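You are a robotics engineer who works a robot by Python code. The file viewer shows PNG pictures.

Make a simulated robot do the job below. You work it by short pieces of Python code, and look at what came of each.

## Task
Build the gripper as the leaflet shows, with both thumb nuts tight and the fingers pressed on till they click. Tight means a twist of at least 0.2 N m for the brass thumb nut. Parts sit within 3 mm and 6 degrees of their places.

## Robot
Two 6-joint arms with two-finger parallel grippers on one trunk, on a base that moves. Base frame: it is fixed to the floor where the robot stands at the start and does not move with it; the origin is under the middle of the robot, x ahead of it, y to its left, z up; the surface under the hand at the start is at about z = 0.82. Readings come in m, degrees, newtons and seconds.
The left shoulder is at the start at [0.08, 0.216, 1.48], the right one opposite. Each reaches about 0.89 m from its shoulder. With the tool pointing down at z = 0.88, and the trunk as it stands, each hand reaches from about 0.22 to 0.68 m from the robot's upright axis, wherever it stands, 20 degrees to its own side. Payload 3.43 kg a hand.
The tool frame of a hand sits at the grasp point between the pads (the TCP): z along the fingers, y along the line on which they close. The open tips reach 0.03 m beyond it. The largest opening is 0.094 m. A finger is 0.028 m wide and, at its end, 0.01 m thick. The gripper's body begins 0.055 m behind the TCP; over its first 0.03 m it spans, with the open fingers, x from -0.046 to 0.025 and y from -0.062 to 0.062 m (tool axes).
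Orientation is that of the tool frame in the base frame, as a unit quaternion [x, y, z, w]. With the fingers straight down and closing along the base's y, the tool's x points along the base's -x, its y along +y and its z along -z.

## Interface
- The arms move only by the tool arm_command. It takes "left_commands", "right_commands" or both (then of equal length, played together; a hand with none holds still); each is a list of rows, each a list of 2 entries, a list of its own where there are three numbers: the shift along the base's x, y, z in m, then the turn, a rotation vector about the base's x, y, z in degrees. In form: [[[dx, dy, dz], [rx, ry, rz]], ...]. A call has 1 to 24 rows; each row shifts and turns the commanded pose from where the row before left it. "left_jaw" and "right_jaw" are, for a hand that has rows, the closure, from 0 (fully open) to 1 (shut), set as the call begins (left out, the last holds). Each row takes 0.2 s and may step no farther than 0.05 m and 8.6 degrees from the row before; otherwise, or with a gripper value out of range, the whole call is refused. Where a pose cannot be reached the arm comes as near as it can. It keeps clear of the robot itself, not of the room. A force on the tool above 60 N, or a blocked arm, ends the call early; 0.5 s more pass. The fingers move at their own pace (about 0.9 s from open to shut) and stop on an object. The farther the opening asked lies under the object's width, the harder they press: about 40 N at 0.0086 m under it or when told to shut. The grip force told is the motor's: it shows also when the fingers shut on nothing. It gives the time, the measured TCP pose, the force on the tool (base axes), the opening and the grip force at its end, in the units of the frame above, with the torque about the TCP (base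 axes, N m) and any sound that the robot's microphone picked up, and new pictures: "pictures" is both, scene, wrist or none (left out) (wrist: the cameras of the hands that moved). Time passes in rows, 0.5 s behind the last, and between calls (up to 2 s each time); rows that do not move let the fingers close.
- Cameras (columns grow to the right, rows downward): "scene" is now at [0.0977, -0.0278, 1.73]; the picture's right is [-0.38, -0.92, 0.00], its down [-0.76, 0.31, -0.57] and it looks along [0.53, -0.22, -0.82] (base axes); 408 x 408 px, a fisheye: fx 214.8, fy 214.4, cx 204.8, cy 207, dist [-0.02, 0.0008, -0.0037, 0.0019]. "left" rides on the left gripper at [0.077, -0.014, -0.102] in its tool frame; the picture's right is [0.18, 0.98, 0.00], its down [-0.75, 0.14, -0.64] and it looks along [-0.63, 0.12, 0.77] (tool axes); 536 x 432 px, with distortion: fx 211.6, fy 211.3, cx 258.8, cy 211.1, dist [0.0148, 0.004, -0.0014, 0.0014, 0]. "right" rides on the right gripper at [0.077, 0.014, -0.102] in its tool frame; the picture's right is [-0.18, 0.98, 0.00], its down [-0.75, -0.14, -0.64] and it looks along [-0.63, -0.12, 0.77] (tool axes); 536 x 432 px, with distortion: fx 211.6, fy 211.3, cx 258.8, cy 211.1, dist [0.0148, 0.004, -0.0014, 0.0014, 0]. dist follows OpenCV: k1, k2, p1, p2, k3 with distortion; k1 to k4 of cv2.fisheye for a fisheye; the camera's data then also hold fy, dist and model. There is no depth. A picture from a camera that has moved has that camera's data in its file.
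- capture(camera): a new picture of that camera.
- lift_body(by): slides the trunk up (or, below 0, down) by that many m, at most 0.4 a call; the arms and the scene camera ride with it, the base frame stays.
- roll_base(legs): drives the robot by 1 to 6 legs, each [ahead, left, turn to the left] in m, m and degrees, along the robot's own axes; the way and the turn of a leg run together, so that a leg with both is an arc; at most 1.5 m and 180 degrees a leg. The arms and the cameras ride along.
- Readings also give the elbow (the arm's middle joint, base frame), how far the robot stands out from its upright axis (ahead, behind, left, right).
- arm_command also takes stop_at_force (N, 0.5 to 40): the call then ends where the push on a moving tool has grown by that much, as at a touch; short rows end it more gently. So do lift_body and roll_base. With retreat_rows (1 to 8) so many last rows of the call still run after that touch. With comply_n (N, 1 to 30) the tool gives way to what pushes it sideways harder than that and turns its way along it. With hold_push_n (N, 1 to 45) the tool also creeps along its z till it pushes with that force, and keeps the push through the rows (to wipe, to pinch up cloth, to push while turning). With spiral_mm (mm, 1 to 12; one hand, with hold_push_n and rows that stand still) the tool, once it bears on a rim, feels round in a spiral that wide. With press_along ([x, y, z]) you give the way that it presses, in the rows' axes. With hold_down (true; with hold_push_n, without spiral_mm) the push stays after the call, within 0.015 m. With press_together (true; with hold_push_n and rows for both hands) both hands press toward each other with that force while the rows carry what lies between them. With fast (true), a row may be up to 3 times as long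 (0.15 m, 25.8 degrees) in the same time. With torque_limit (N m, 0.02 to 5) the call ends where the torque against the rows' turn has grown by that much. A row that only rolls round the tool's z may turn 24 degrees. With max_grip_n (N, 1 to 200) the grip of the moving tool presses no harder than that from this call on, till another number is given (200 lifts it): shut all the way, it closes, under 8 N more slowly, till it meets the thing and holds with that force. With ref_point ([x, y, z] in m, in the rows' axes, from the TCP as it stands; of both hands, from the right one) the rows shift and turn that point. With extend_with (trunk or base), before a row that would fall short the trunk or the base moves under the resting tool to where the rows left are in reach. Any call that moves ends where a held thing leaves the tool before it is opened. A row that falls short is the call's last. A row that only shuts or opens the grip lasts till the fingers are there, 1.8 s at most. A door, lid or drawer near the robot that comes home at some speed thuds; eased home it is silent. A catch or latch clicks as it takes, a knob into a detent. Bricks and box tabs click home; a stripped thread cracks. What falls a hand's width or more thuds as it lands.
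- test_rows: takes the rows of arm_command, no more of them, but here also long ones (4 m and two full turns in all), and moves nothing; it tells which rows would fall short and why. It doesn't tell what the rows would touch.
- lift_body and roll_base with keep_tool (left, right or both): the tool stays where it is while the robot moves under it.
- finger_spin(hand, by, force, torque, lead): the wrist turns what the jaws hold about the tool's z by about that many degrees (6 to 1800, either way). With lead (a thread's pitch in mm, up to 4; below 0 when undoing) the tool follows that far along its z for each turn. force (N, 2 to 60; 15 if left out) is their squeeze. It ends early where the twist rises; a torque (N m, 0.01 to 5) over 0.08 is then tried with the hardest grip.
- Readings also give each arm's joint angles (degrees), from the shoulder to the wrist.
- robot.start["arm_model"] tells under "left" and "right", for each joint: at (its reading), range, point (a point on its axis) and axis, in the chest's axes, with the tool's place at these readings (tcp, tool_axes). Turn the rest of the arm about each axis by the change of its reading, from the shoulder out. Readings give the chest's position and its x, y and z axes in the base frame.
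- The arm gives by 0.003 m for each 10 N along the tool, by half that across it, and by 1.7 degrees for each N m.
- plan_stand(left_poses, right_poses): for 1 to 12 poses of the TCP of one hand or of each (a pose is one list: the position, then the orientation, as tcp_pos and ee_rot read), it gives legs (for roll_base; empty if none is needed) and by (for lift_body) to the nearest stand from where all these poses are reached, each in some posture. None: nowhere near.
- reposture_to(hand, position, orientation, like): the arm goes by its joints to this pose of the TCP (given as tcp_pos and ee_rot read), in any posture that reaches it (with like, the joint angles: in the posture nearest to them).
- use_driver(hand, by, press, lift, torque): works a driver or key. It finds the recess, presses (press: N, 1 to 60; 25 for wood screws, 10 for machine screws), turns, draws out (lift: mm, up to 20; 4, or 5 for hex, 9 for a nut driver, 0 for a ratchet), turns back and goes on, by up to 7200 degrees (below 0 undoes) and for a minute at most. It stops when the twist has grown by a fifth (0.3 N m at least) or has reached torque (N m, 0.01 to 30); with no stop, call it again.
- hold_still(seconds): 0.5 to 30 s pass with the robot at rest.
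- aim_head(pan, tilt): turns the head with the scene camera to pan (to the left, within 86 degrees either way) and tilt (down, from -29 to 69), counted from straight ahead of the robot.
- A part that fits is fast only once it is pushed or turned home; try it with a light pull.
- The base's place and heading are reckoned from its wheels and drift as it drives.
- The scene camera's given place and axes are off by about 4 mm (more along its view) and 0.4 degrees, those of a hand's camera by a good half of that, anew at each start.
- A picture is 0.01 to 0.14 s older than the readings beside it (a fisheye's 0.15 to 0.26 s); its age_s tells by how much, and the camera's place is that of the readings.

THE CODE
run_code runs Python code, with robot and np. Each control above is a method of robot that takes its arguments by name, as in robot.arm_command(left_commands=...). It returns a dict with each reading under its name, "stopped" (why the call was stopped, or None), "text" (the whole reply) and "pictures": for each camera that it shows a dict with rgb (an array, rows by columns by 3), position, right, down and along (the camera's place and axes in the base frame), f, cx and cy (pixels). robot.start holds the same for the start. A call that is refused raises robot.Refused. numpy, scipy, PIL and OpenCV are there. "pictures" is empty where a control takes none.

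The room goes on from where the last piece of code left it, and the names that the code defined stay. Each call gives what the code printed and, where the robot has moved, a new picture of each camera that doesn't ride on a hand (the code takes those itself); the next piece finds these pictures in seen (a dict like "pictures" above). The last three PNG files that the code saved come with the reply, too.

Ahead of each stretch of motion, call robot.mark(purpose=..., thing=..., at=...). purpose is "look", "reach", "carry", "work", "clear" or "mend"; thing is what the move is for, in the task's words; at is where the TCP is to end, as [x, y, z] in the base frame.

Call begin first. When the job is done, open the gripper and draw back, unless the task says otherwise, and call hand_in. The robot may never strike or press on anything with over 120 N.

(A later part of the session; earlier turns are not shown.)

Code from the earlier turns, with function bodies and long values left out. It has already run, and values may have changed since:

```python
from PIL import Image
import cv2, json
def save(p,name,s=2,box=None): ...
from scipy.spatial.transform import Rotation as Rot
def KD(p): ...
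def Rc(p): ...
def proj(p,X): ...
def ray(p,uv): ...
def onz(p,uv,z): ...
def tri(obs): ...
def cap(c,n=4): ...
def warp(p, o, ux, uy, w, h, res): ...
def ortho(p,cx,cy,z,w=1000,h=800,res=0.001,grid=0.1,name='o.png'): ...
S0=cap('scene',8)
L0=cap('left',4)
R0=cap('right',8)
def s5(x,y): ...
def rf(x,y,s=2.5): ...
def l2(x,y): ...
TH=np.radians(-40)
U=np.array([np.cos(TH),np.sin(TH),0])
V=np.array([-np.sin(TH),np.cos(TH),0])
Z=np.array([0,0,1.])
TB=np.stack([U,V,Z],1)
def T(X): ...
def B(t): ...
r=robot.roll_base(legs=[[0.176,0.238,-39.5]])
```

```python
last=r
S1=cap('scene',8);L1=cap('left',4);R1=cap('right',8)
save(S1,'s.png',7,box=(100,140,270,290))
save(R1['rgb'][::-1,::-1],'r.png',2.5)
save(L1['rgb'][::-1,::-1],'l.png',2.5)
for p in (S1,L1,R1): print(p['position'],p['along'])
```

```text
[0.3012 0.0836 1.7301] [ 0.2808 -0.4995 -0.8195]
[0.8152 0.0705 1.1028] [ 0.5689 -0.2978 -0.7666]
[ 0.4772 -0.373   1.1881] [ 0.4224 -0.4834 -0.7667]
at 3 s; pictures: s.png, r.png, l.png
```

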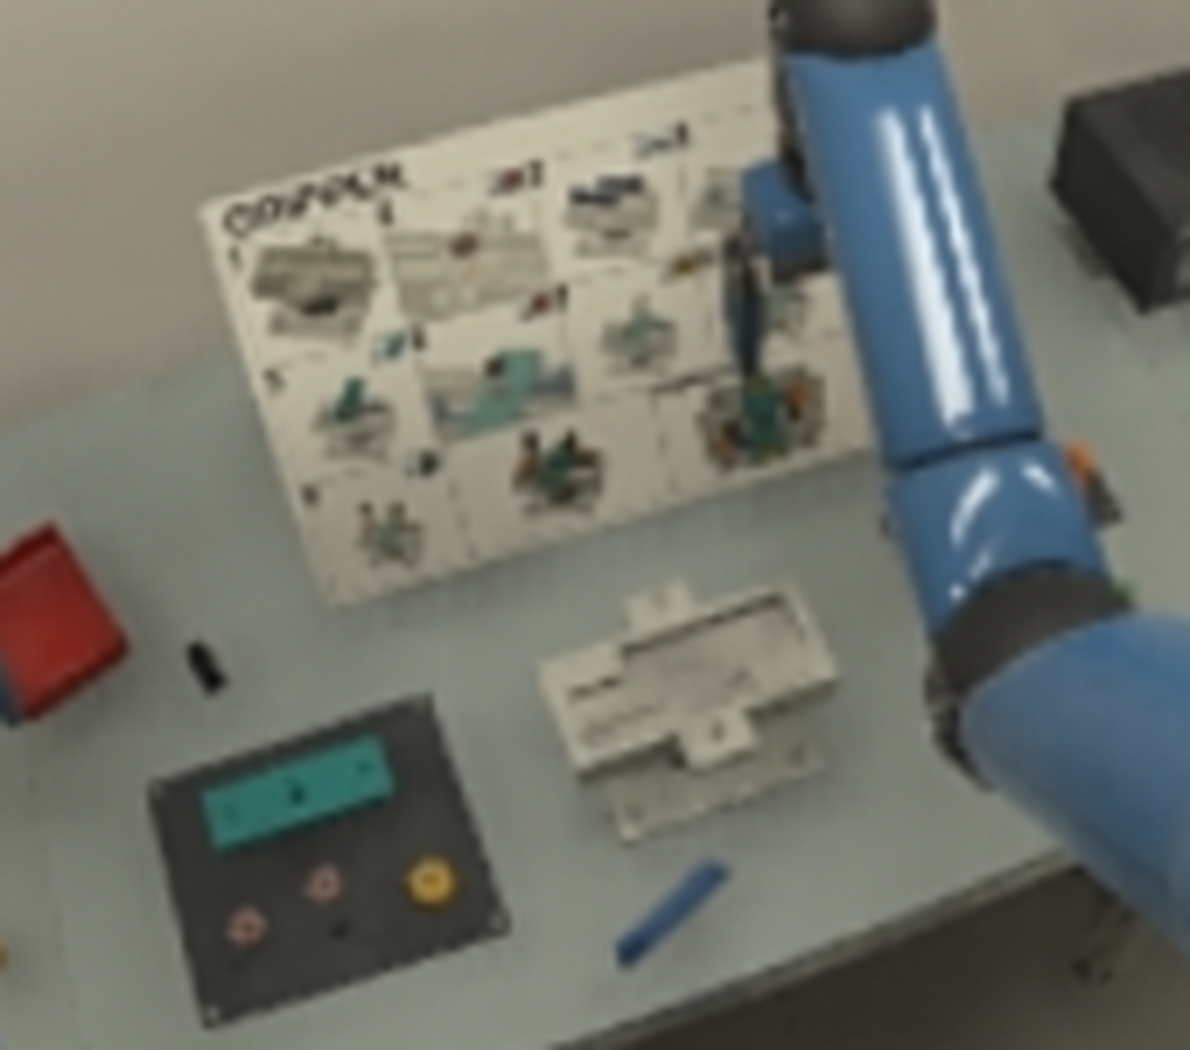

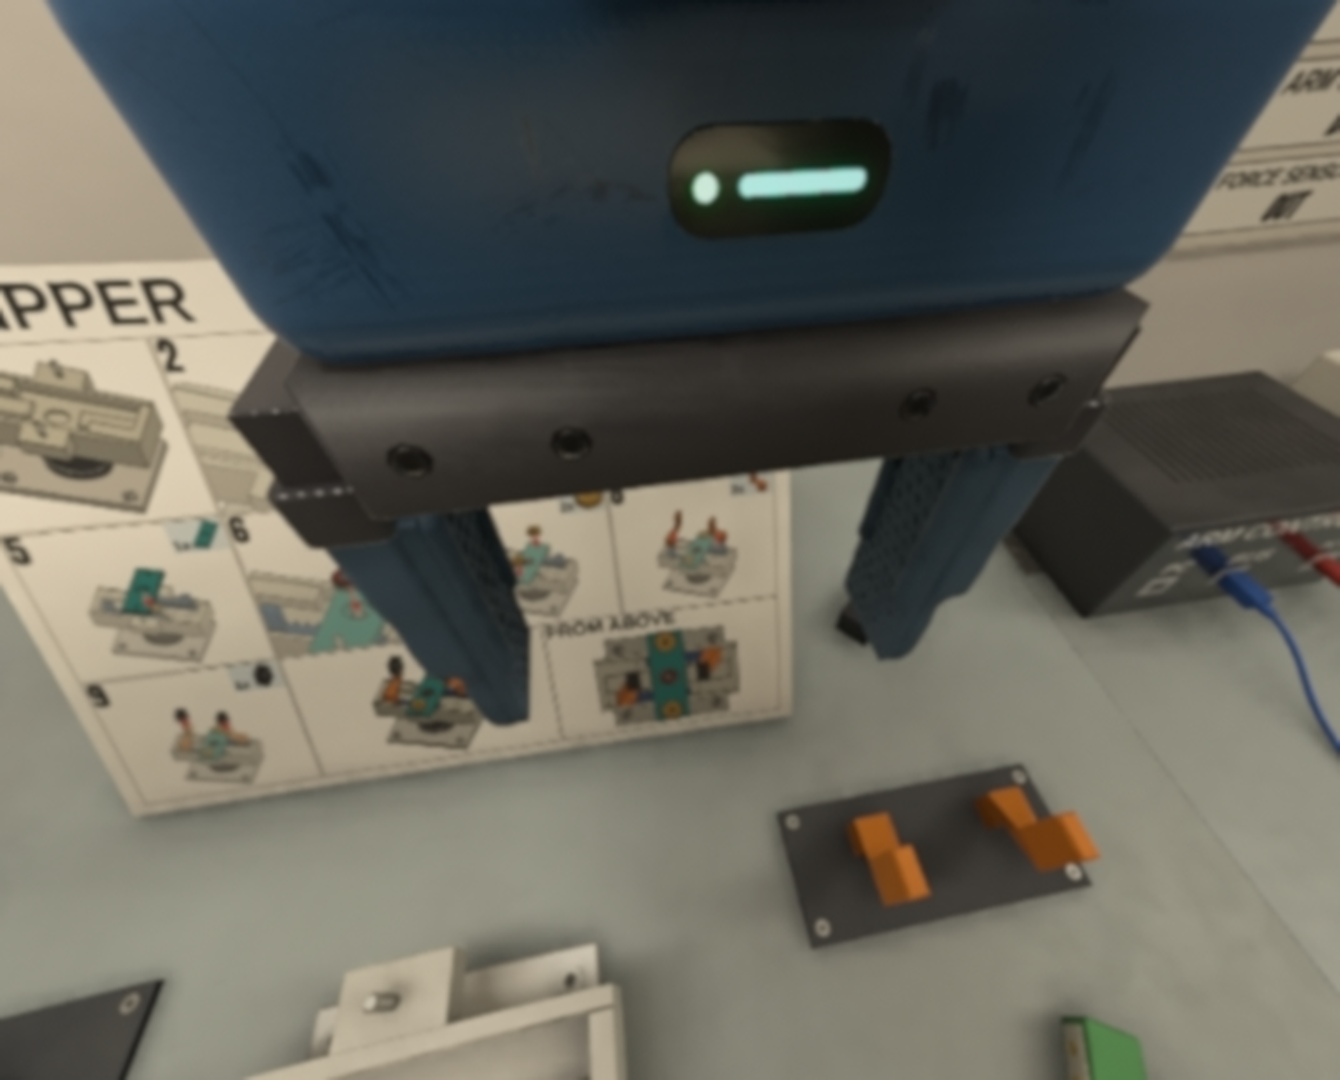

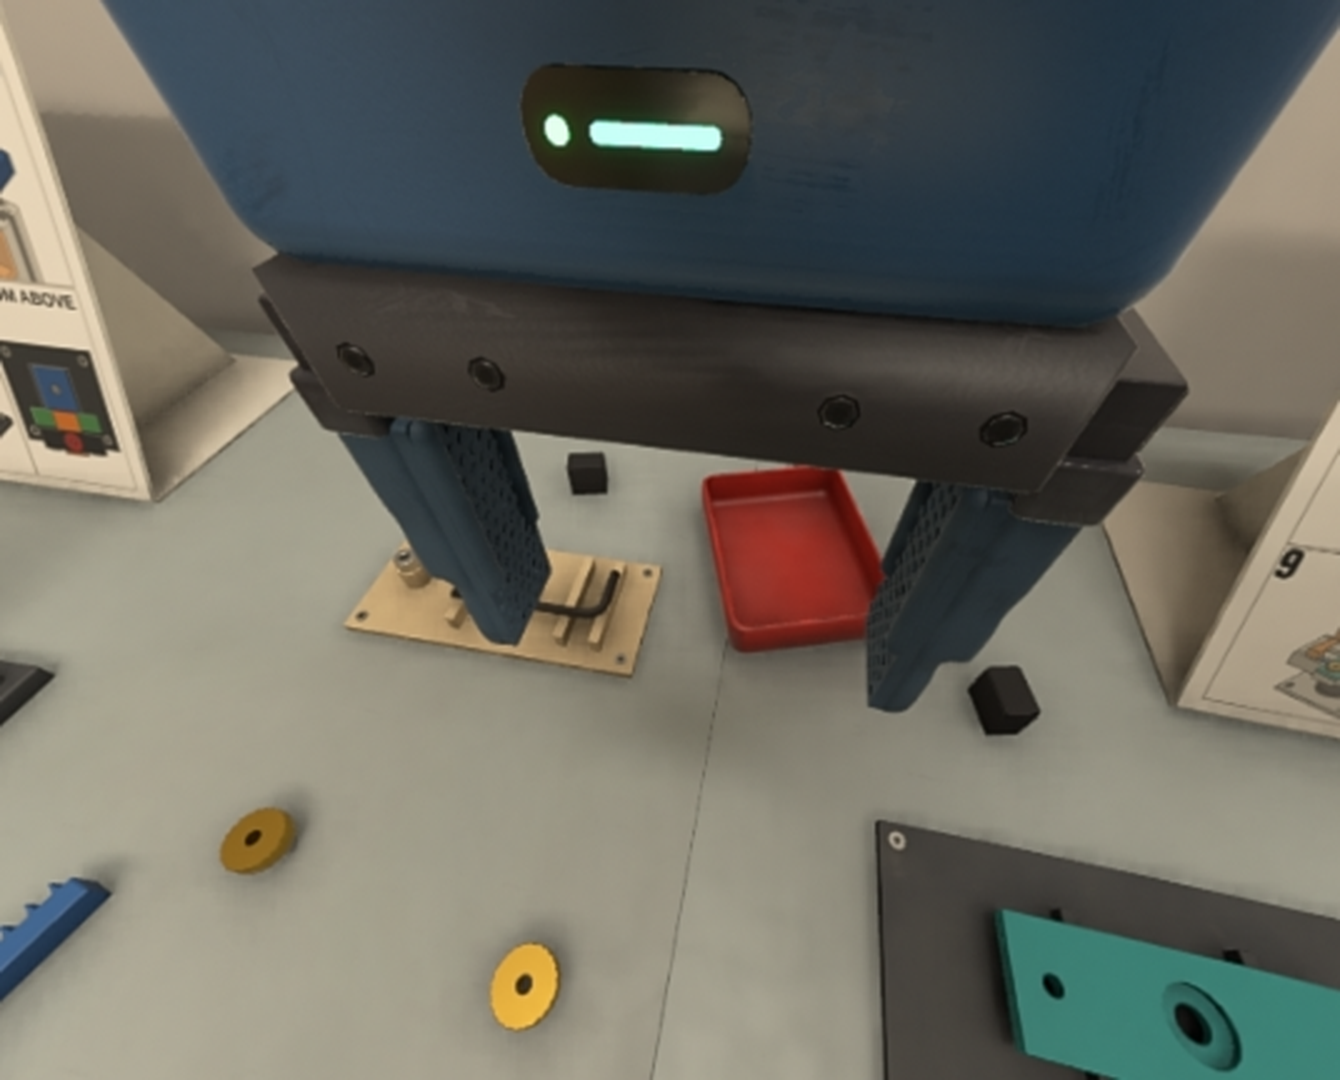

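```python
def s7(x,y): return (100+x/7-0.5,140+y/7-0.5)
for n,o in dict(TL=[(S0,s5(487,140)),(S1,s7(197,205))],
  BL=[(S1,s7(333,607)),(L1,rf(1178,706)),(R1,rf(134,814))],
  BR=[(S0,s5(832,515)),(R1,rf(791,715))],
  plateFL=[(S1,s7(147,782)),(L1,rf(879,821))],
  plateFR=[(S1,s7(432,692)),(R1,rf(160,981))],
  housFR=[(S1,s7(793,580)),(R1,rf(615,985))],
  stud=[(S1,s7(657,598)),(R1,rf(395,999))],
  pad=[(S1,s7(207,667)),(L1,rf(1003,700))],
  cov=[(S1,s7(297,793)),(L1,rf(1195,1023))],
  ).items():
    X,e=tri(o); print(n,T(X),e)
print('right black',T(onz(S0,[s5(890,485),s5(965,460)],0.83)))
print('far black',T(onz(L1,[rf(571,494),rf(607,492)],0.82)))
print('near black',T(onz(L1,[rf(985,734),rf(1017,733),rf(1039,711),rf(968,692)],0.82)))
AM=robot.start['arm_model']
def fk(h,q,st=None):
    m=AM[h]; R=np.eye(3); t=np.zeros(3); pts=[]
    for i in range(7):
        a=np.array(m['axis'][i]); p=np.array(m['point'][i]); pts.append(R@p+t)
        if i==2: continue
        Ri=Rot.from_rotvec(a/np.linalg.norm(a)*np.radians(q[i]-m['at'][i])).as_matrix()
        t=t+R@(p-Ri@p); R=R@Ri
    st=st or last
    C=np.array(st['chest axes']).T; c=np.array(st['chest position'])
    return c+C@(R@np.array(m['tcp'])+t), C@R@np.array(m['tool_axes']).T, [c+C@p for p in pts]
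from scipy.optimize import least_squares
def ik(h,pos,Rm,q0=None,dz=0):
    q0=np.array(q0 if q0 is not None else last[h+'_joint angles'],float); idx=[0,1,3,4,5,6]
    def f(x):
        q=np.zeros(7); q[idx]=x; p,R,_=fk(h,q); return np.r_[(p+[0,0,dz]-pos)*1000,np.degrees(Rot.from_matrix(R@Rm.T).as_rotvec())*3]
    s=least_squares(f,q0[idx]); q=np.zeros(7); q[idx]=s.x
    rg=np.array(AM[h]['range']); ok=bool(np.all(q>=rg[:,0]-1e-6) and np.all(q<=rg[:,1]+1e-6) and s.cost<0.1)
    return np.round(q,1),ok
print(fk('left',last['left_joint angles'])[0],last['left_tcp_pos'])
print(T([0.2444,0.1665,0]))
im=np.hstack([cv2.resize(L1['rgb'][::-1,::-1][b:b+60,a:a+60],None,fx=10,fy=10,interpolation=cv2.INTER_CUBIC) for a,b in [(205,160),(372,250)]])
Image.fromarray((255*(im/255.)**0.5).astype(np.uint8)).save('l.png')
save(S1,'s.png',7,box=(0,190,150,320))
```

```text
TL [0.9357 0.3501 1.0683] [array([ 0.1, -0.2]), array([-0. ,  0.2])]
BL [0.754  0.3459 0.8285] [array([-0.1,  1.1]), array([-2.2, -0.5]), array([-1.3,  3.8])]
BR [ 0.7401 -0.0729  0.8441] [array([-1.2,  0.3]), array([-3. ,  2.1])]
plateFL [0.6637 0.5037 0.8301] [array([-0.1,  0.8]), array([-1.7,  3.1])]
plateFR [0.663  0.2907 0.8331] [array([0.7, 0.7]), array([1.6, 3.4])]
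housFR [0.616  0.0521 0.9196] [array([0.6, 0.2]), array([2.4, 1.6])]
stud [0.6283 0.1356 0.9236] [array([1.1, 0.7]), array([3.9, 4.8])]
pad [0.7354 0.4417 0.8359] [array([0.1, 0.5]), array([-0.3,  1.9])]
cov [0.6168 0.399  0.8443] [array([-0. ,  0.6]), array([-1. ,  3.1])]
right black [[ 0.8119 -0.138   0.83  ]
 [ 0.8738 -0.2212  0.83  ]]
far black [[0.8464 0.7312 0.82  ]
 [0.8545 0.7051 0.82  ]]
near black [[0.719  0.4469 0.82  ]
 [0.7234 0.4301 0.82  ]
 [0.7392 0.4162 0.82  ]
 [0.7423 0.453  0.82  ]]
[0.8825 0.0343 1.0003] [0.8827, 0.0338, 1.0006]
[0.0802 0.2846 0.    ]
at 3 s; pictures: l.png, s.png
```

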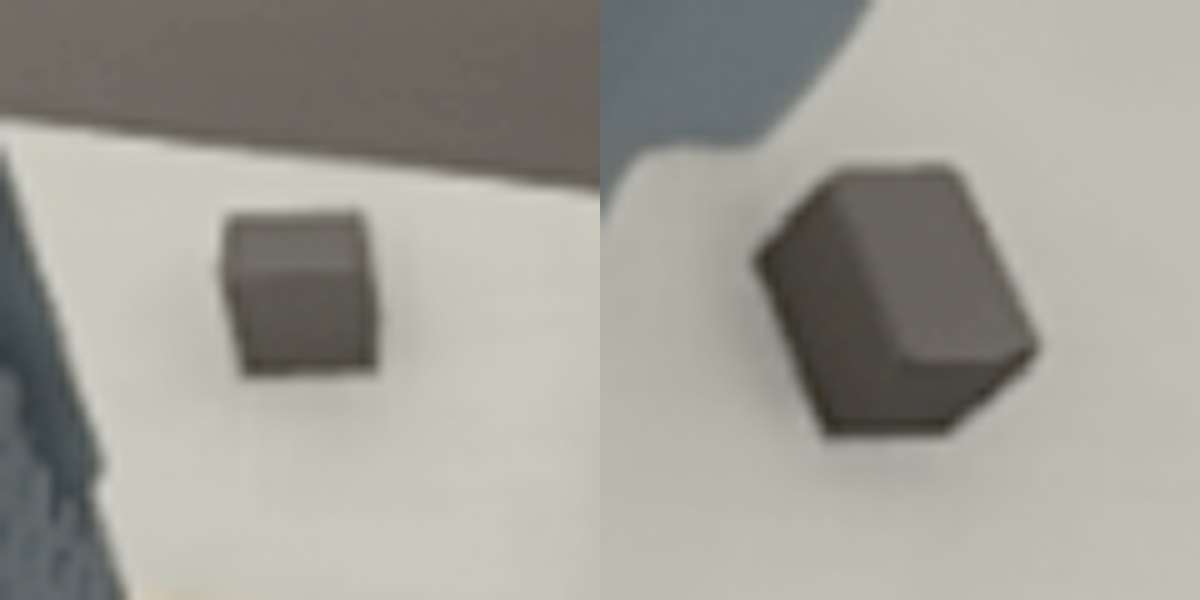

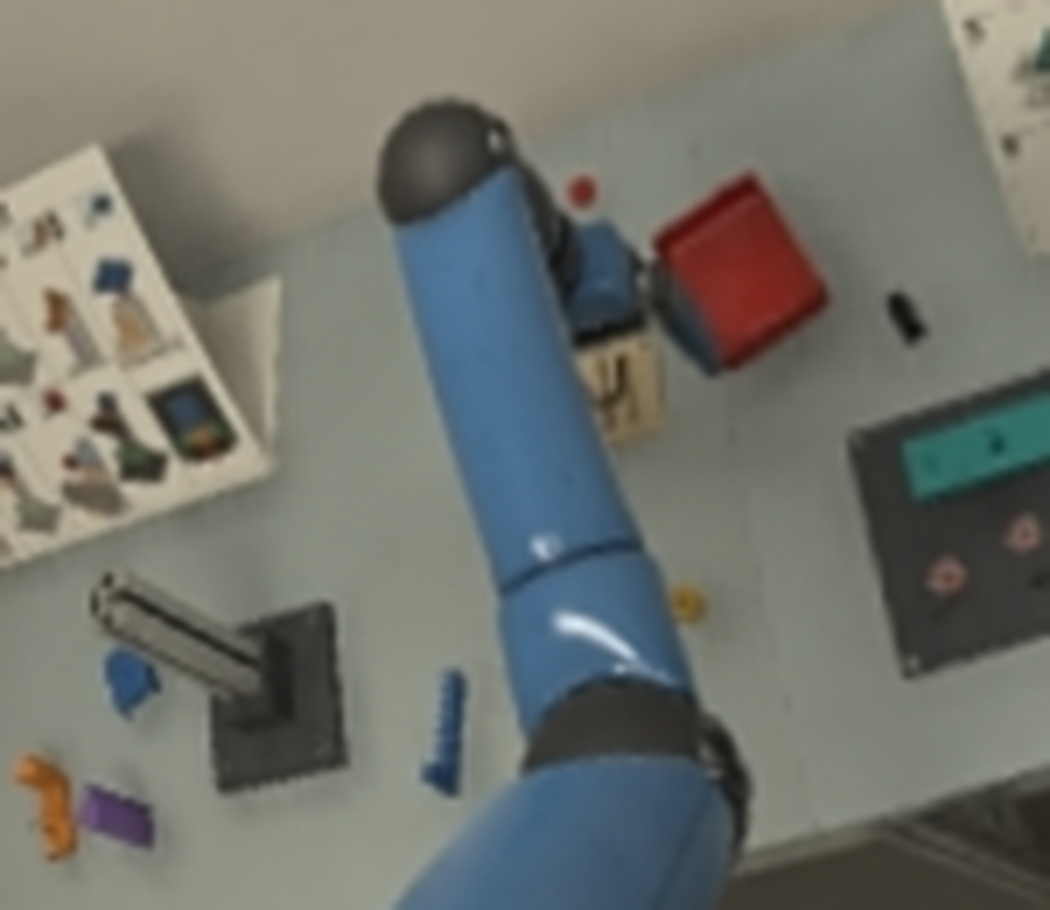

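```python
RD=np.diag([-1.,1,-1])
def ori(yaw,pitch=0,roll=0):
    return TB@Rot.from_euler('ZYX',[yaw,-pitch,roll],degrees=True).as_matrix()@RD
def ypr(R):
    e=Rot.from_matrix(TB.T@R@RD).as_euler('ZYX',degrees=True); return np.array([e[0],-e[1],e[2]])
def meas(h,st=None):
    st=st or last
    return np.array(st[h+'_tcp_pos']),Rot.from_quat(st[h+'_ee_rot']).as_matrix()
CMD={}
def resync(h):
    p,R=meas(h); p2,R2,_=fk(h,last[h+'_joint angles']); CMD[h]=((p+p2)/2,R)
for h in ('left','right'): resync(h)
from scipy.spatial.transform import Slerp
from scipy.ndimage import gaussian_filter1d
def path_rows(h,wps,v=0.04,w=7.5,n=None,smooth=0.5):
    # wps: list of (pos in bench frame, R in base frame); returns eased rows
    ps=[CMD[h][0]]+[B(p) for p,R in wps]; Rs=[CMD[h][1]]
    for p,R in wps: Rs.append(Rs[-1] if R is None else R)
    d=[max(np.linalg.norm(ps[i+1]-ps[i])/v,np.degrees(Rot.from_matrix(Rs[i+1]@Rs[i].T).magnitude())/w,1e-3) for i in range(len(wps))]
    s=np.r_[0,np.cumsum(d)]
    if n is None: n=int(np.ceil(s[-1]+(1 if s[-1]>2 else 0)-1e-6))
    n=max(n,1); wt=np.ones(n)
    if n>=3: wt[0]=wt[-1]=0.5
    t=np.r_[0,np.cumsum(wt)]/wt.sum()*s[-1]; t[-1]=s[-1]
    Pp=np.stack([np.interp(t,s,np.array(ps)[:,k]) for k in range(3)],1); RR=Slerp(s,Rot.from_matrix(Rs))(np.clip(t,0,s[-1]))
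    rows=[[[float(x) for x in Pp[i+1]-Pp[i]],[float(x) for x in np.degrees((RR[i+1]*RR[i].inv()).as_rotvec())]] for i in range(n)]
    return rows,(ps[-1],Rs[-1])
ZR=[[0,0,0],[0,0,0]]
def show(r,hs=('left','right')):
    for h in hs:
        p,R=meas(h,r)
        print(h,'T',T(p),'cmd',T(CMD[h][0]),'ypr',np.round(ypr(R),2),'F',np.round(T(r[h+'_force']),1),'M',np.round(T(r[h+'_ft_torque']),2),'open',r[h+'_opening'],'grip',r[h+'_finger_force'],'q',r[h+'_joint angles'])
    std={'stopped','text','clock','pictures','trunk travel left (down, up)','robot x, y, heading','stands out','chest position','chest axes','head pan, tilt'}|{h+'_'+k for h in('left','right') for k in('tcp_pos','ee_rot','force','ft_torque','opening','finger_force','joint angles','elbow')}
    print('t',r['clock'],'stopped',r['stopped'],'chest z',r['chest position'][2],{k:v for k,v in r.items() if k not in std})
    ex=[l for l in r['text'].split('\n') if l.split(':')[0] not in r]
    if ex: print('TEXT',ex)
def move(left=None,right=None,ljaw=None,rjaw=None,v=0.04,w=7.5,test=False,n=None,pad=0,quiet=False,**kw):
    global last
    W={h:x for h,x in(('left',left),('right',right)) if x is not None}
    N=n or max(len(path_rows(h,W[h],v,w)[0]) for h in W)
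    PR={h:path_rows(h,W[h],v,w,n=N) for h in W}
    rows={h:PR[h][0]+[ZR]*pad for h in W}; N+=pad
    if test:
        if N>24: rows={h:path_rows(h,W[h],v,w,n=24)[0] for h in W}
        r=robot.test_rows(**{h+'_commands':rows[h] for h in W}); print(N,'rows;',r['text']); return r
    for i in range(0,N,24):
        a={h+'_commands':rows[h][i:i+24] for h in W}
        if i==0:
            if ljaw is not None: a['left_jaw']=ljaw
            if rjaw is not None: a['right_jaw']=rjaw
        r=robot.arm_command(**a,**kw); last=r
        if r['stopped']: break
    for h in W:
        if r['stopped'] or 'hold_push_n' in kw or 'comply_n' in kw: resync(h)
        else: CMD[h]=PR[h][1]
    if not quiet: show(r,list(W))
    return r
def jaw(o): return float(np.clip(1-o/0.094,0,1))
# nominal camera mounts
MT={}
for h,p in(('left',L1),('right',R1)):
    t,R=CMD[h]; MT[h]=(R.T@(p['position']-t),R.T@Rc(p)); print(h,MT[h][0])
def simcam(h,pT,R):
    p=dict(L1 if h=='left' else R1); p['position']=B(pT)+R@MT[h][0]; C=R@MT[h][1]; p['right'],p['down'],p['along']=C.T; return p
def leaf(a,b): return B([0.75+0.185*b,0.347-0.42*a,0.825+0.243*b])
def simview(h,pT,R):
    p=simcam(h,pT,R); im=(p['rgb']*0.6).astype(np.uint8).copy()
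    for a in (0.03,.265,.5,.735,.97): 
        q=proj(p,[leaf(a,b) for b in np.linspace(0.03,.88,9)]); cv2.polylines(im,[np.clip(q,-3000,3000).astype(np.int32)],False,(255,255,0),1)
    for b in (0.03,.31,.6,.88):
        q=proj(p,[leaf(a,b) for a in np.linspace(0.03,.97,9)]); cv2.polylines(im,[np.clip(q,-3000,3000).astype(np.int32)],False,(255,255,0),1)
    q=proj(p,[B(x) for x in[(.616,.05,.92),(.616,.215,.92),(.542,.215,.92),(.542,.05,.92)]]); cv2.polylines(im,[np.clip(q,-3000,3000).astype(np.int32)],True,(255,0,0),1)
    print(T(p['position']),ik(h,B(pT),R))
    return im[::-1,::-1]
ims=[simview('left',*c) for c in [((0.78,0.13,1.10),ori(-25,35)),((0.77,0.14,1.08),ori(-30,20)),((0.72,0.13,1.02),ori(-25,20)),((0.72,0.12,1.05),ori(-15,42))]]
Image.fromarray(np.vstack([np.hstack(ims[:2]),np.hstack(ims[2:])])).save('sim.png')
```

```text
left [ 0.0754 -0.0129 -0.1025]
right [ 0.0777  0.014  -0.1033]
[0.6653 0.1692 1.1407] (array([-33.3,  47.5,   0. ,  50.2,  -4.2, -63. ,   7.4]), True)
[0.6719 0.1818 1.1505] (array([-32. ,  58.8,   0. ,  28.6,  -0. , -67.4,   0.4]), True)
[0.6186 0.1631 1.0905] (array([-35.8,  47.6,   0. ,  40. ,  -3.3, -67.9,   9.8]), True)
[0.5963 0.1398 1.0757] (array([-40.1,  34.4,   0. ,  62.3, -18.1, -58.5,  27.6]), True)
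at 3 s; pictures: sim.png
```

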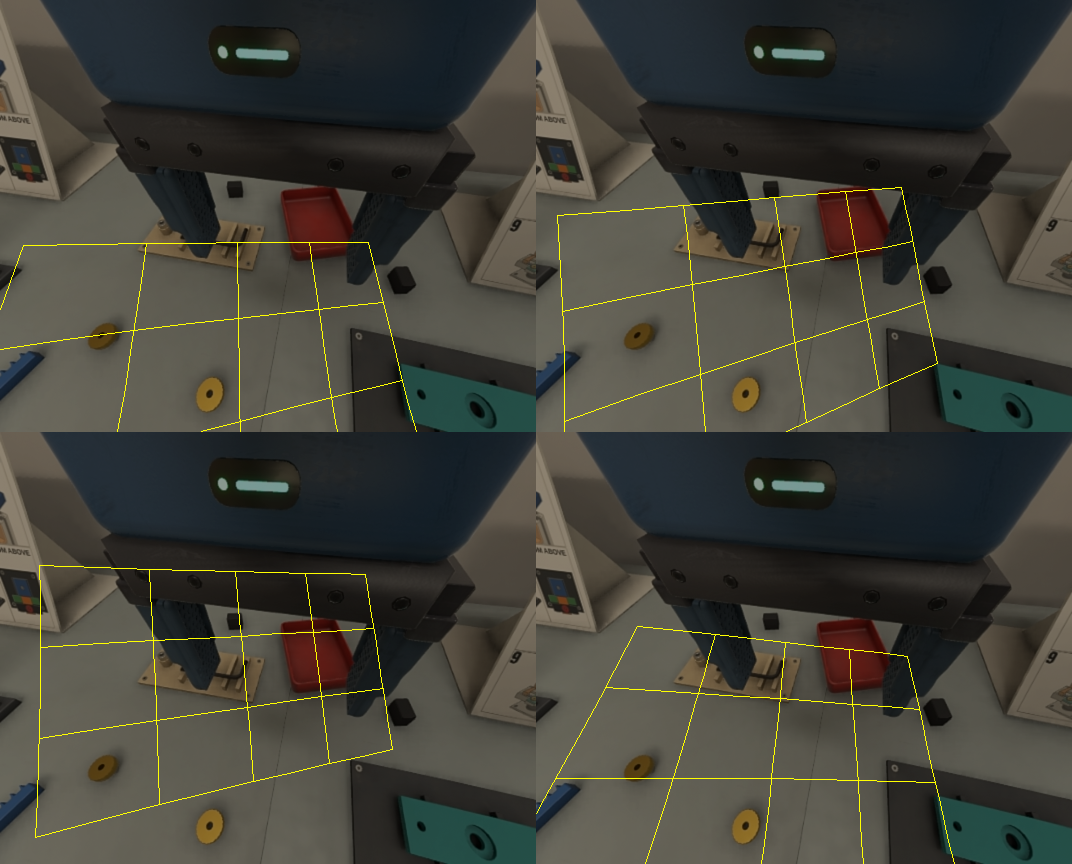

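```python
ims=[simview('left',*c) for c in [((0.81,0.10,1.09),ori(-15,45)),((0.79,0.08,1.08),ori(-10,45)),((0.80,0.09,1.10),ori(-20,42)),((0.71,0.11,1.03),ori(-20,15))]]
Image.fromarray(np.vstack([np.hstack(ims[:2]),np.hstack(ims[2:])])).save('sim.png')
r=move(left=[((0.79,0.08,1.08),ori(-10,45))],right=[((0.63,-0.20,1.03),ori(0))],test=True)
```

```text
[0.6852 0.1201 1.1092] (array([-36.7,  55.7,   0. ,  28. , -21. , -42.5,  30.3]), True)
[0.6639 0.0891 1.0992] (array([-40.3,  58.8,   0. ,  19.9, -30.6, -41.7,  45. ]), True)
[0.6785 0.1205 1.1257] (array([-36.7,  54.7,   0. ,  33.2, -13.5, -47.8,  20.5]), True)
[0.6123 0.1319 1.1095] (array([-38. ,  55.2,   0. ,  27.8,  -4.4, -68.6,  17.4]), True)
15 rows; every row is in reach
at 3 s; pictures: scene, sim.png
```

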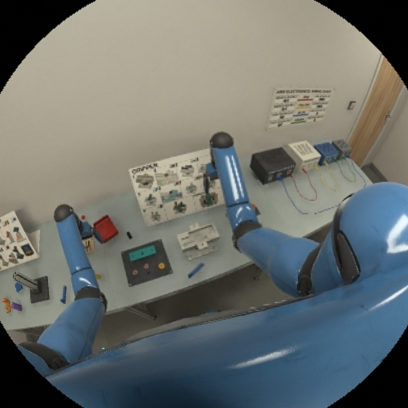

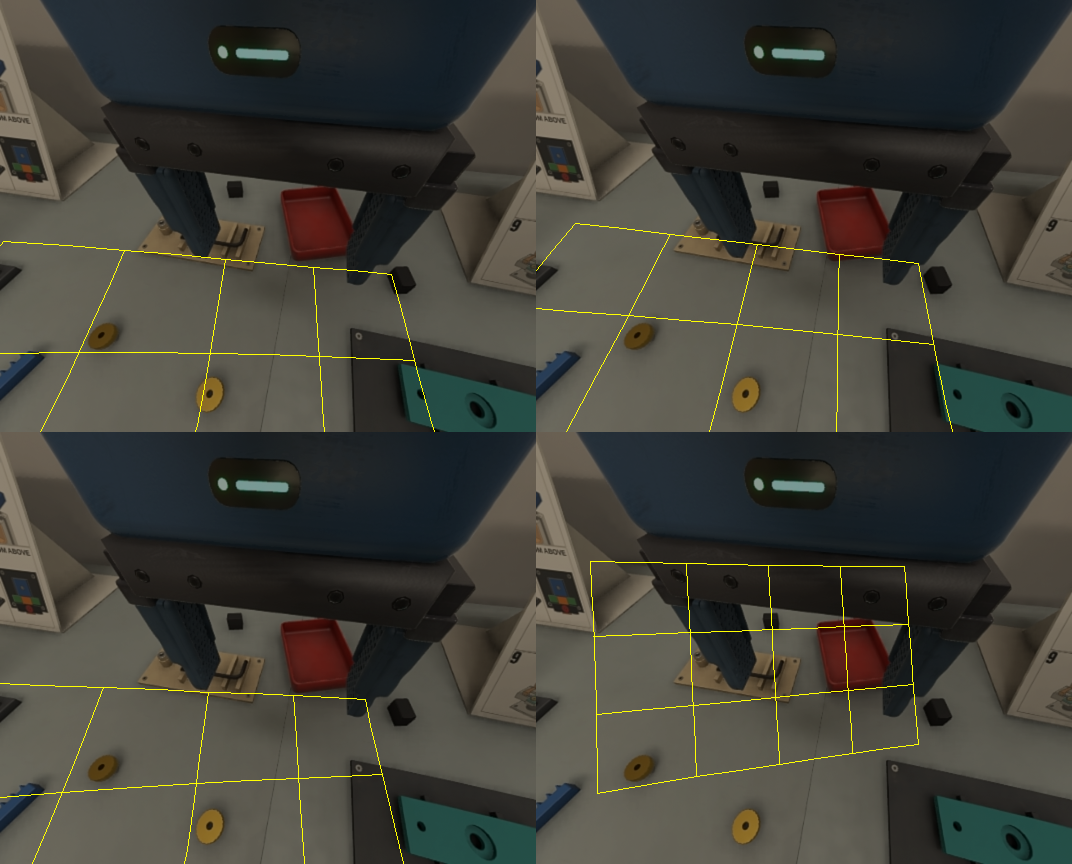

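```python
def mark(pur,thing,pT): robot.mark(purpose=pur,thing=thing,at=[float(x) for x in B(pT)])
VIEWS={}
def look(h,name,n=6):
    p=cap(h,n); p['st']={k:v for k,v in last.items() if k!='pictures'}; p['hand']=h
    if h!='scene': p['cmd']=CMD[h]
    VIEWS[name]=p; globals()[name]=p; return p
for nm,h in(('L1','left'),('R1','right'),('S1','scene')):
    p=globals()[nm]; p['st']=dict(last); p['hand']=h; p['cmd']=CMD.get(h); VIEWS[nm]=p
mark('look','the leaflet',(0.79,0.09,1.08))
r=move(left=[((0.79,0.09,1.08),ori(-12,40))],right=[((0.63,-0.20,1.03),ori(0))])
look('left','L2',10);look('right','R2')
save(L2['rgb'][::-1,::-1],'l.png',3,box=(0,180,480,432))
save(R2['rgb'][::-1,::-1],'r.png',2.5,box=(0,150,536,432))
for h,p in(('left',L2),('right',R2)):
    t,R=CMD[h]; print(R.T@(p['position']-t), np.degrees(Rot.from_matrix(R.T@Rc(p)@MT[h][1].T).as_rotvec()), T(fk(h,last[h+'_joint angles'])[0]))
```

```text
left T [0.7878 0.0885 1.0799] cmd [0.79 0.09 1.08] ypr [-11.96  39.83  -0.37] F [0.5 0.9 0.2] M [-0.01  0.01 -0.01] open 0.0941 grip 0.1 q [-39.0, 57.5, 0.0, 25.1, -21.4, -47.5, 34.8]
right T [ 0.6302 -0.1992  1.0302] cmd [ 0.63 -0.2   1.03] ypr [-0.13  0.04 -0.11] F [ 0.4  0.2 -0.4] M [0.02 0.04 0.  ] open 0.094 grip 0.0 q [32.0, 31.5, 0.0, 73.5, -0.1, -104.9, -30.3]
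t 6.8 stopped None chest z 1.4789 {"left joints allow a turn about the tool's z of": [200.0, -130.0], "right joints allow a turn about the tool's z of": [200.0, -140.0]}
[ 0.0767 -0.0145 -0.1044] [0.218  0.0866 0.0294] [0.7877 0.0893 1.0807]
[ 0.076   0.0138 -0.1018] [ 0.0598  0.0693 -0.026 ] [ 0.6305 -0.1997  1.0309]
at 7 s; pictures: scene, l.png, r.png
```

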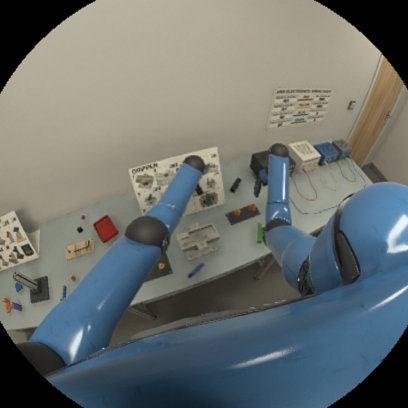

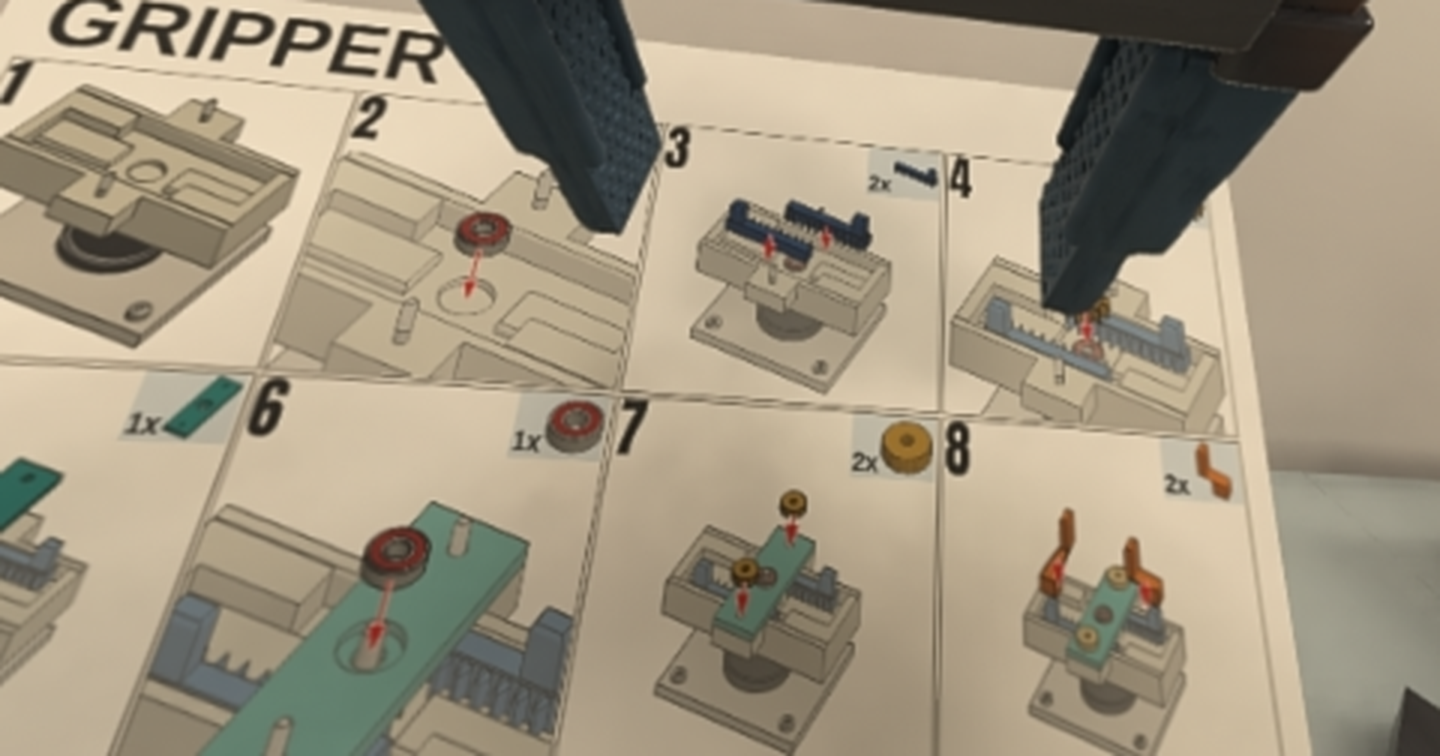

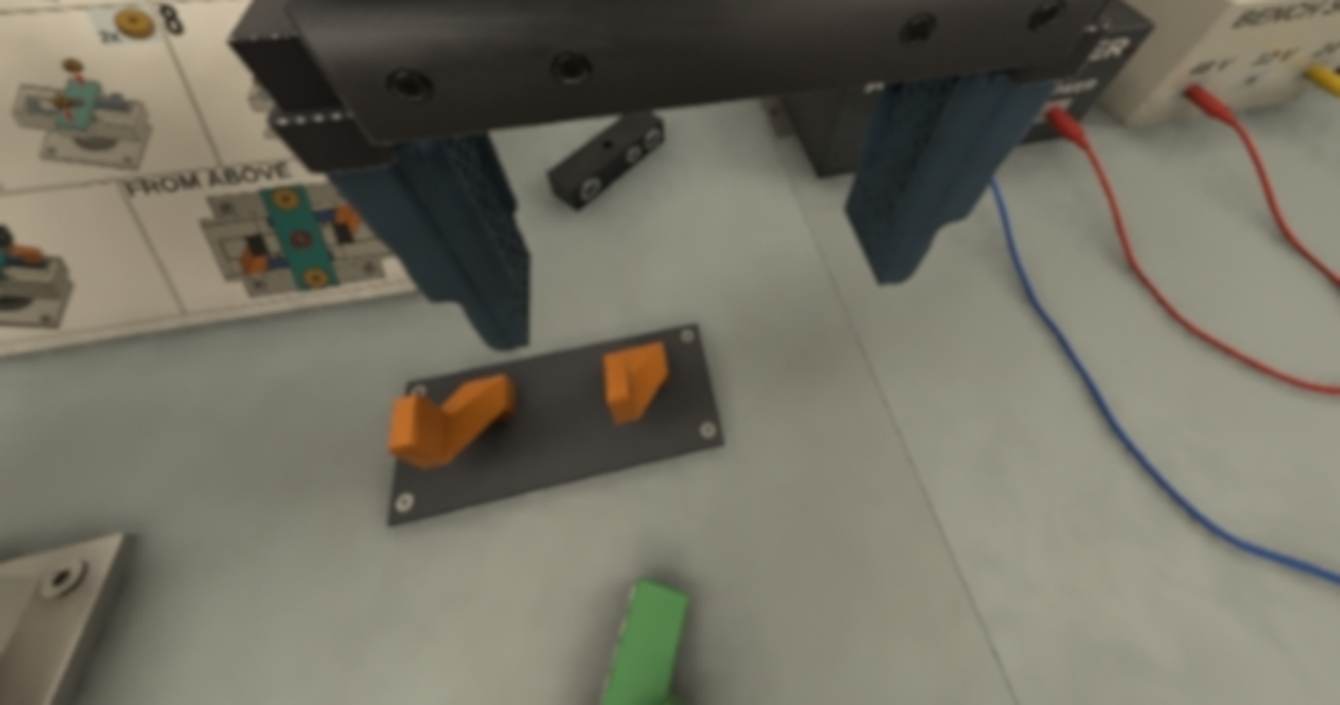

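```python
def crop(p,x,y,w,h,s,g=1.0,grid=0,flip=True):
    a=p['rgb'][::-1,::-1] if flip and p['model']!='fisheye' else p['rgb']
    a=cv2.copyMakeBorder(np.ascontiguousarray(a),200,200,200,200,cv2.BORDER_CONSTANT)[y+200:y+200+h,x+200:x+200+w]
    im=cv2.resize(a,None,fx=s,fy=s,interpolation=cv2.INTER_CUBIC)
    im=(255*(im/255.)**g).astype(np.uint8)
    if grid:
        for i in range(-(-x//grid)*grid,x+w,grid):
            X=int((i-x+.5)*s); cv2.line(im,(X,0),(X,8),(255,0,0),1); cv2.putText(im,str(i),(X+2,18),0,0.4,(255,0,0),1)
        for j in range(-(-y//grid)*grid,y+h,grid):
            Y=int((j-y+.5)*s); cv2.line(im,(0,Y),(8,Y),(255,0,0),1); cv2.putText(im,str(j),(10,Y+4),0,0.4,(255,0,0),1)
    return im
def sv(im,n): Image.fromarray(im).save(n)
sv(crop(L2,220,230,200,95,7,0.8),'a.png')
sv(crop(L2,210,320,210,112,7,0.8),'b.png')
sv(np.hstack([crop(R0,446,160,90,90,8),crop(R0,365,258,90,90,8,0.8)]),'c.png')
```

```text
at 7 s; pictures: a.png, b.png, c.png
```

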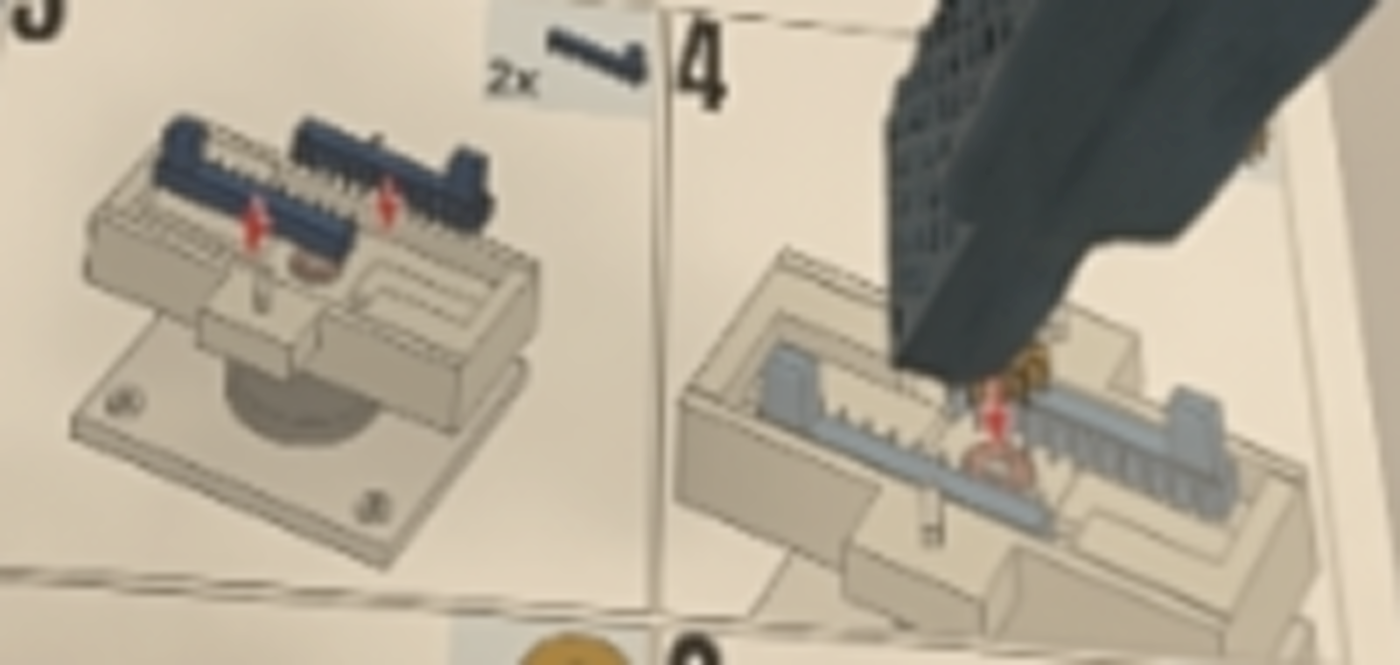

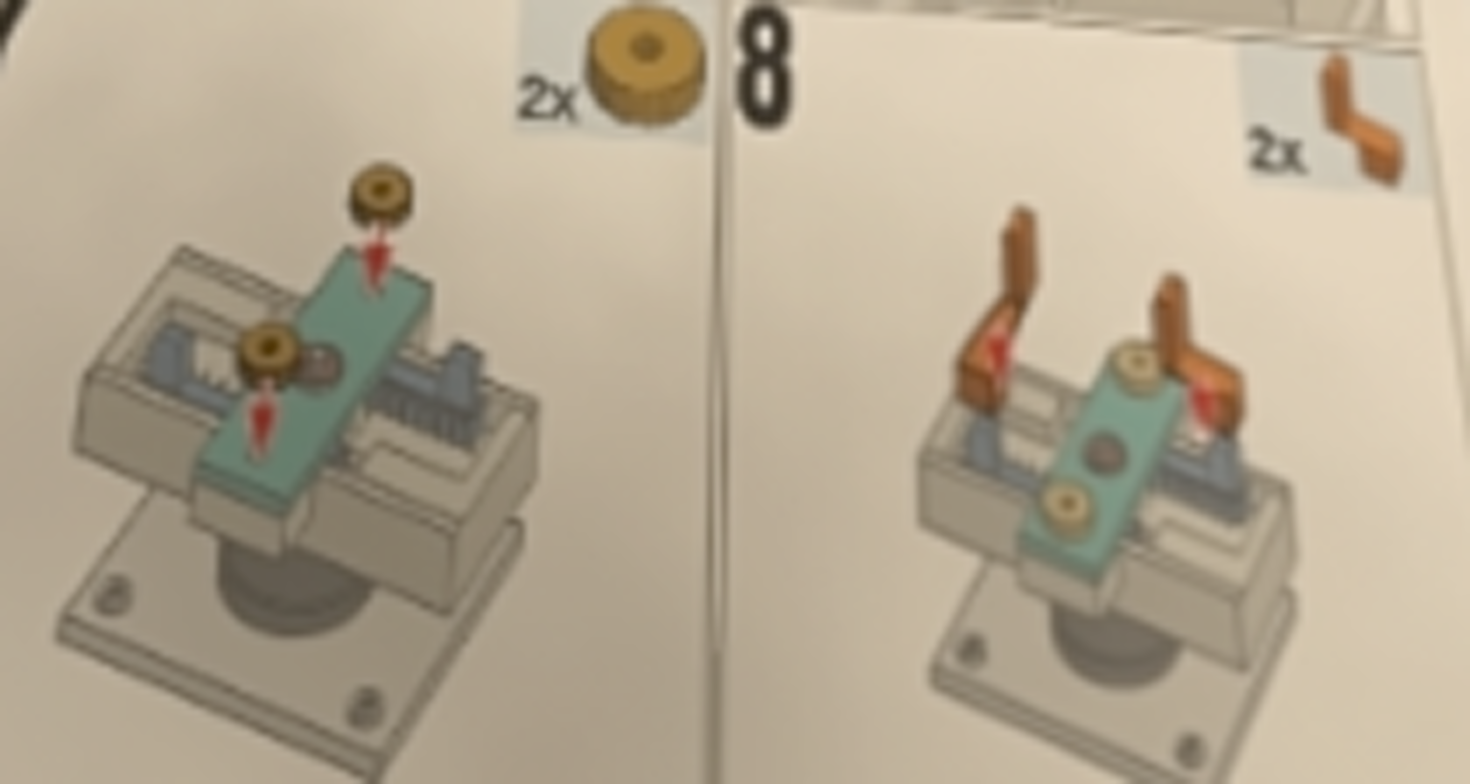

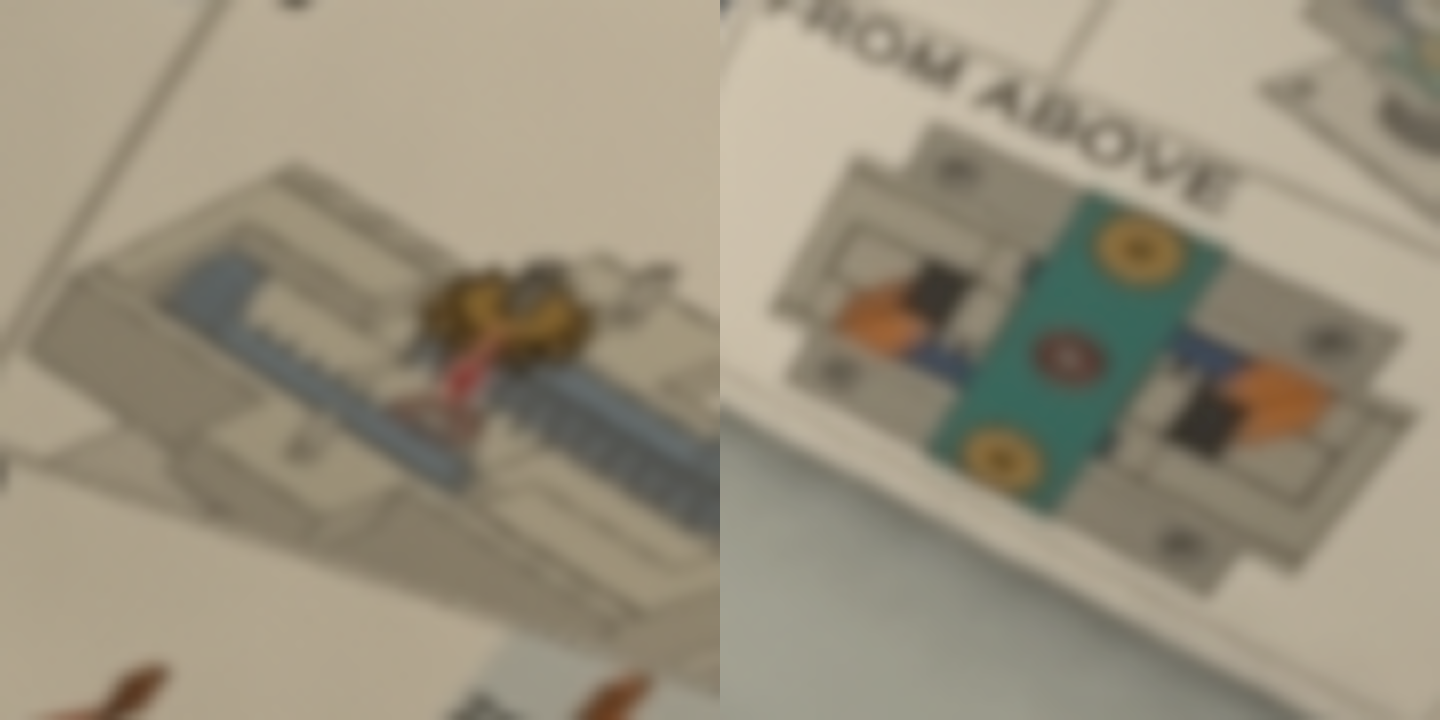

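```python
ims=[simview('left',*c) for c in [((0.60,0.115,1.0),ori(-20,0)),((0.585,0.125,0.99),ori(-12,0))]]
Image.fromarray(np.hstack(ims)).save('sim.png')
mark('look','the housing, on the way to the bearing',(0.59,0.12,0.995))
r=move(left=[((0.59,0.12,0.995),ori(-15,0))])
look('left','L3',8)
sv(crop(L3,60,170,420,262,3.4,grid=20),'a.png')
```

```text
[0.5248 0.1287 1.1025] (array([-42.7,  42.8,   0. ,  47.9,   0. , -90.7,  21. ]), True)
[0.5086 0.1281 1.0925] (array([-42.9,  38.5,   0. ,  54. ,   0. , -92.4,  29.2]), True)
left T [0.5915 0.1207 0.9926] cmd [0.59  0.12  0.995] ypr [-14.92  -0.1   -0.31] F [0.2 0.1 0.2] M [ 0.02 -0.02 -0.02] open 0.0941 grip 0.1 q [-42.7, 40.3, 0.0, 51.1, 0.3, -91.3, 26.1]
t 8.7 stopped None chest z 1.4789 {"left joints allow a turn about the tool's z of": [190.0, -140.0]}
at 9 s; pictures: scene, sim.png, a.png
```

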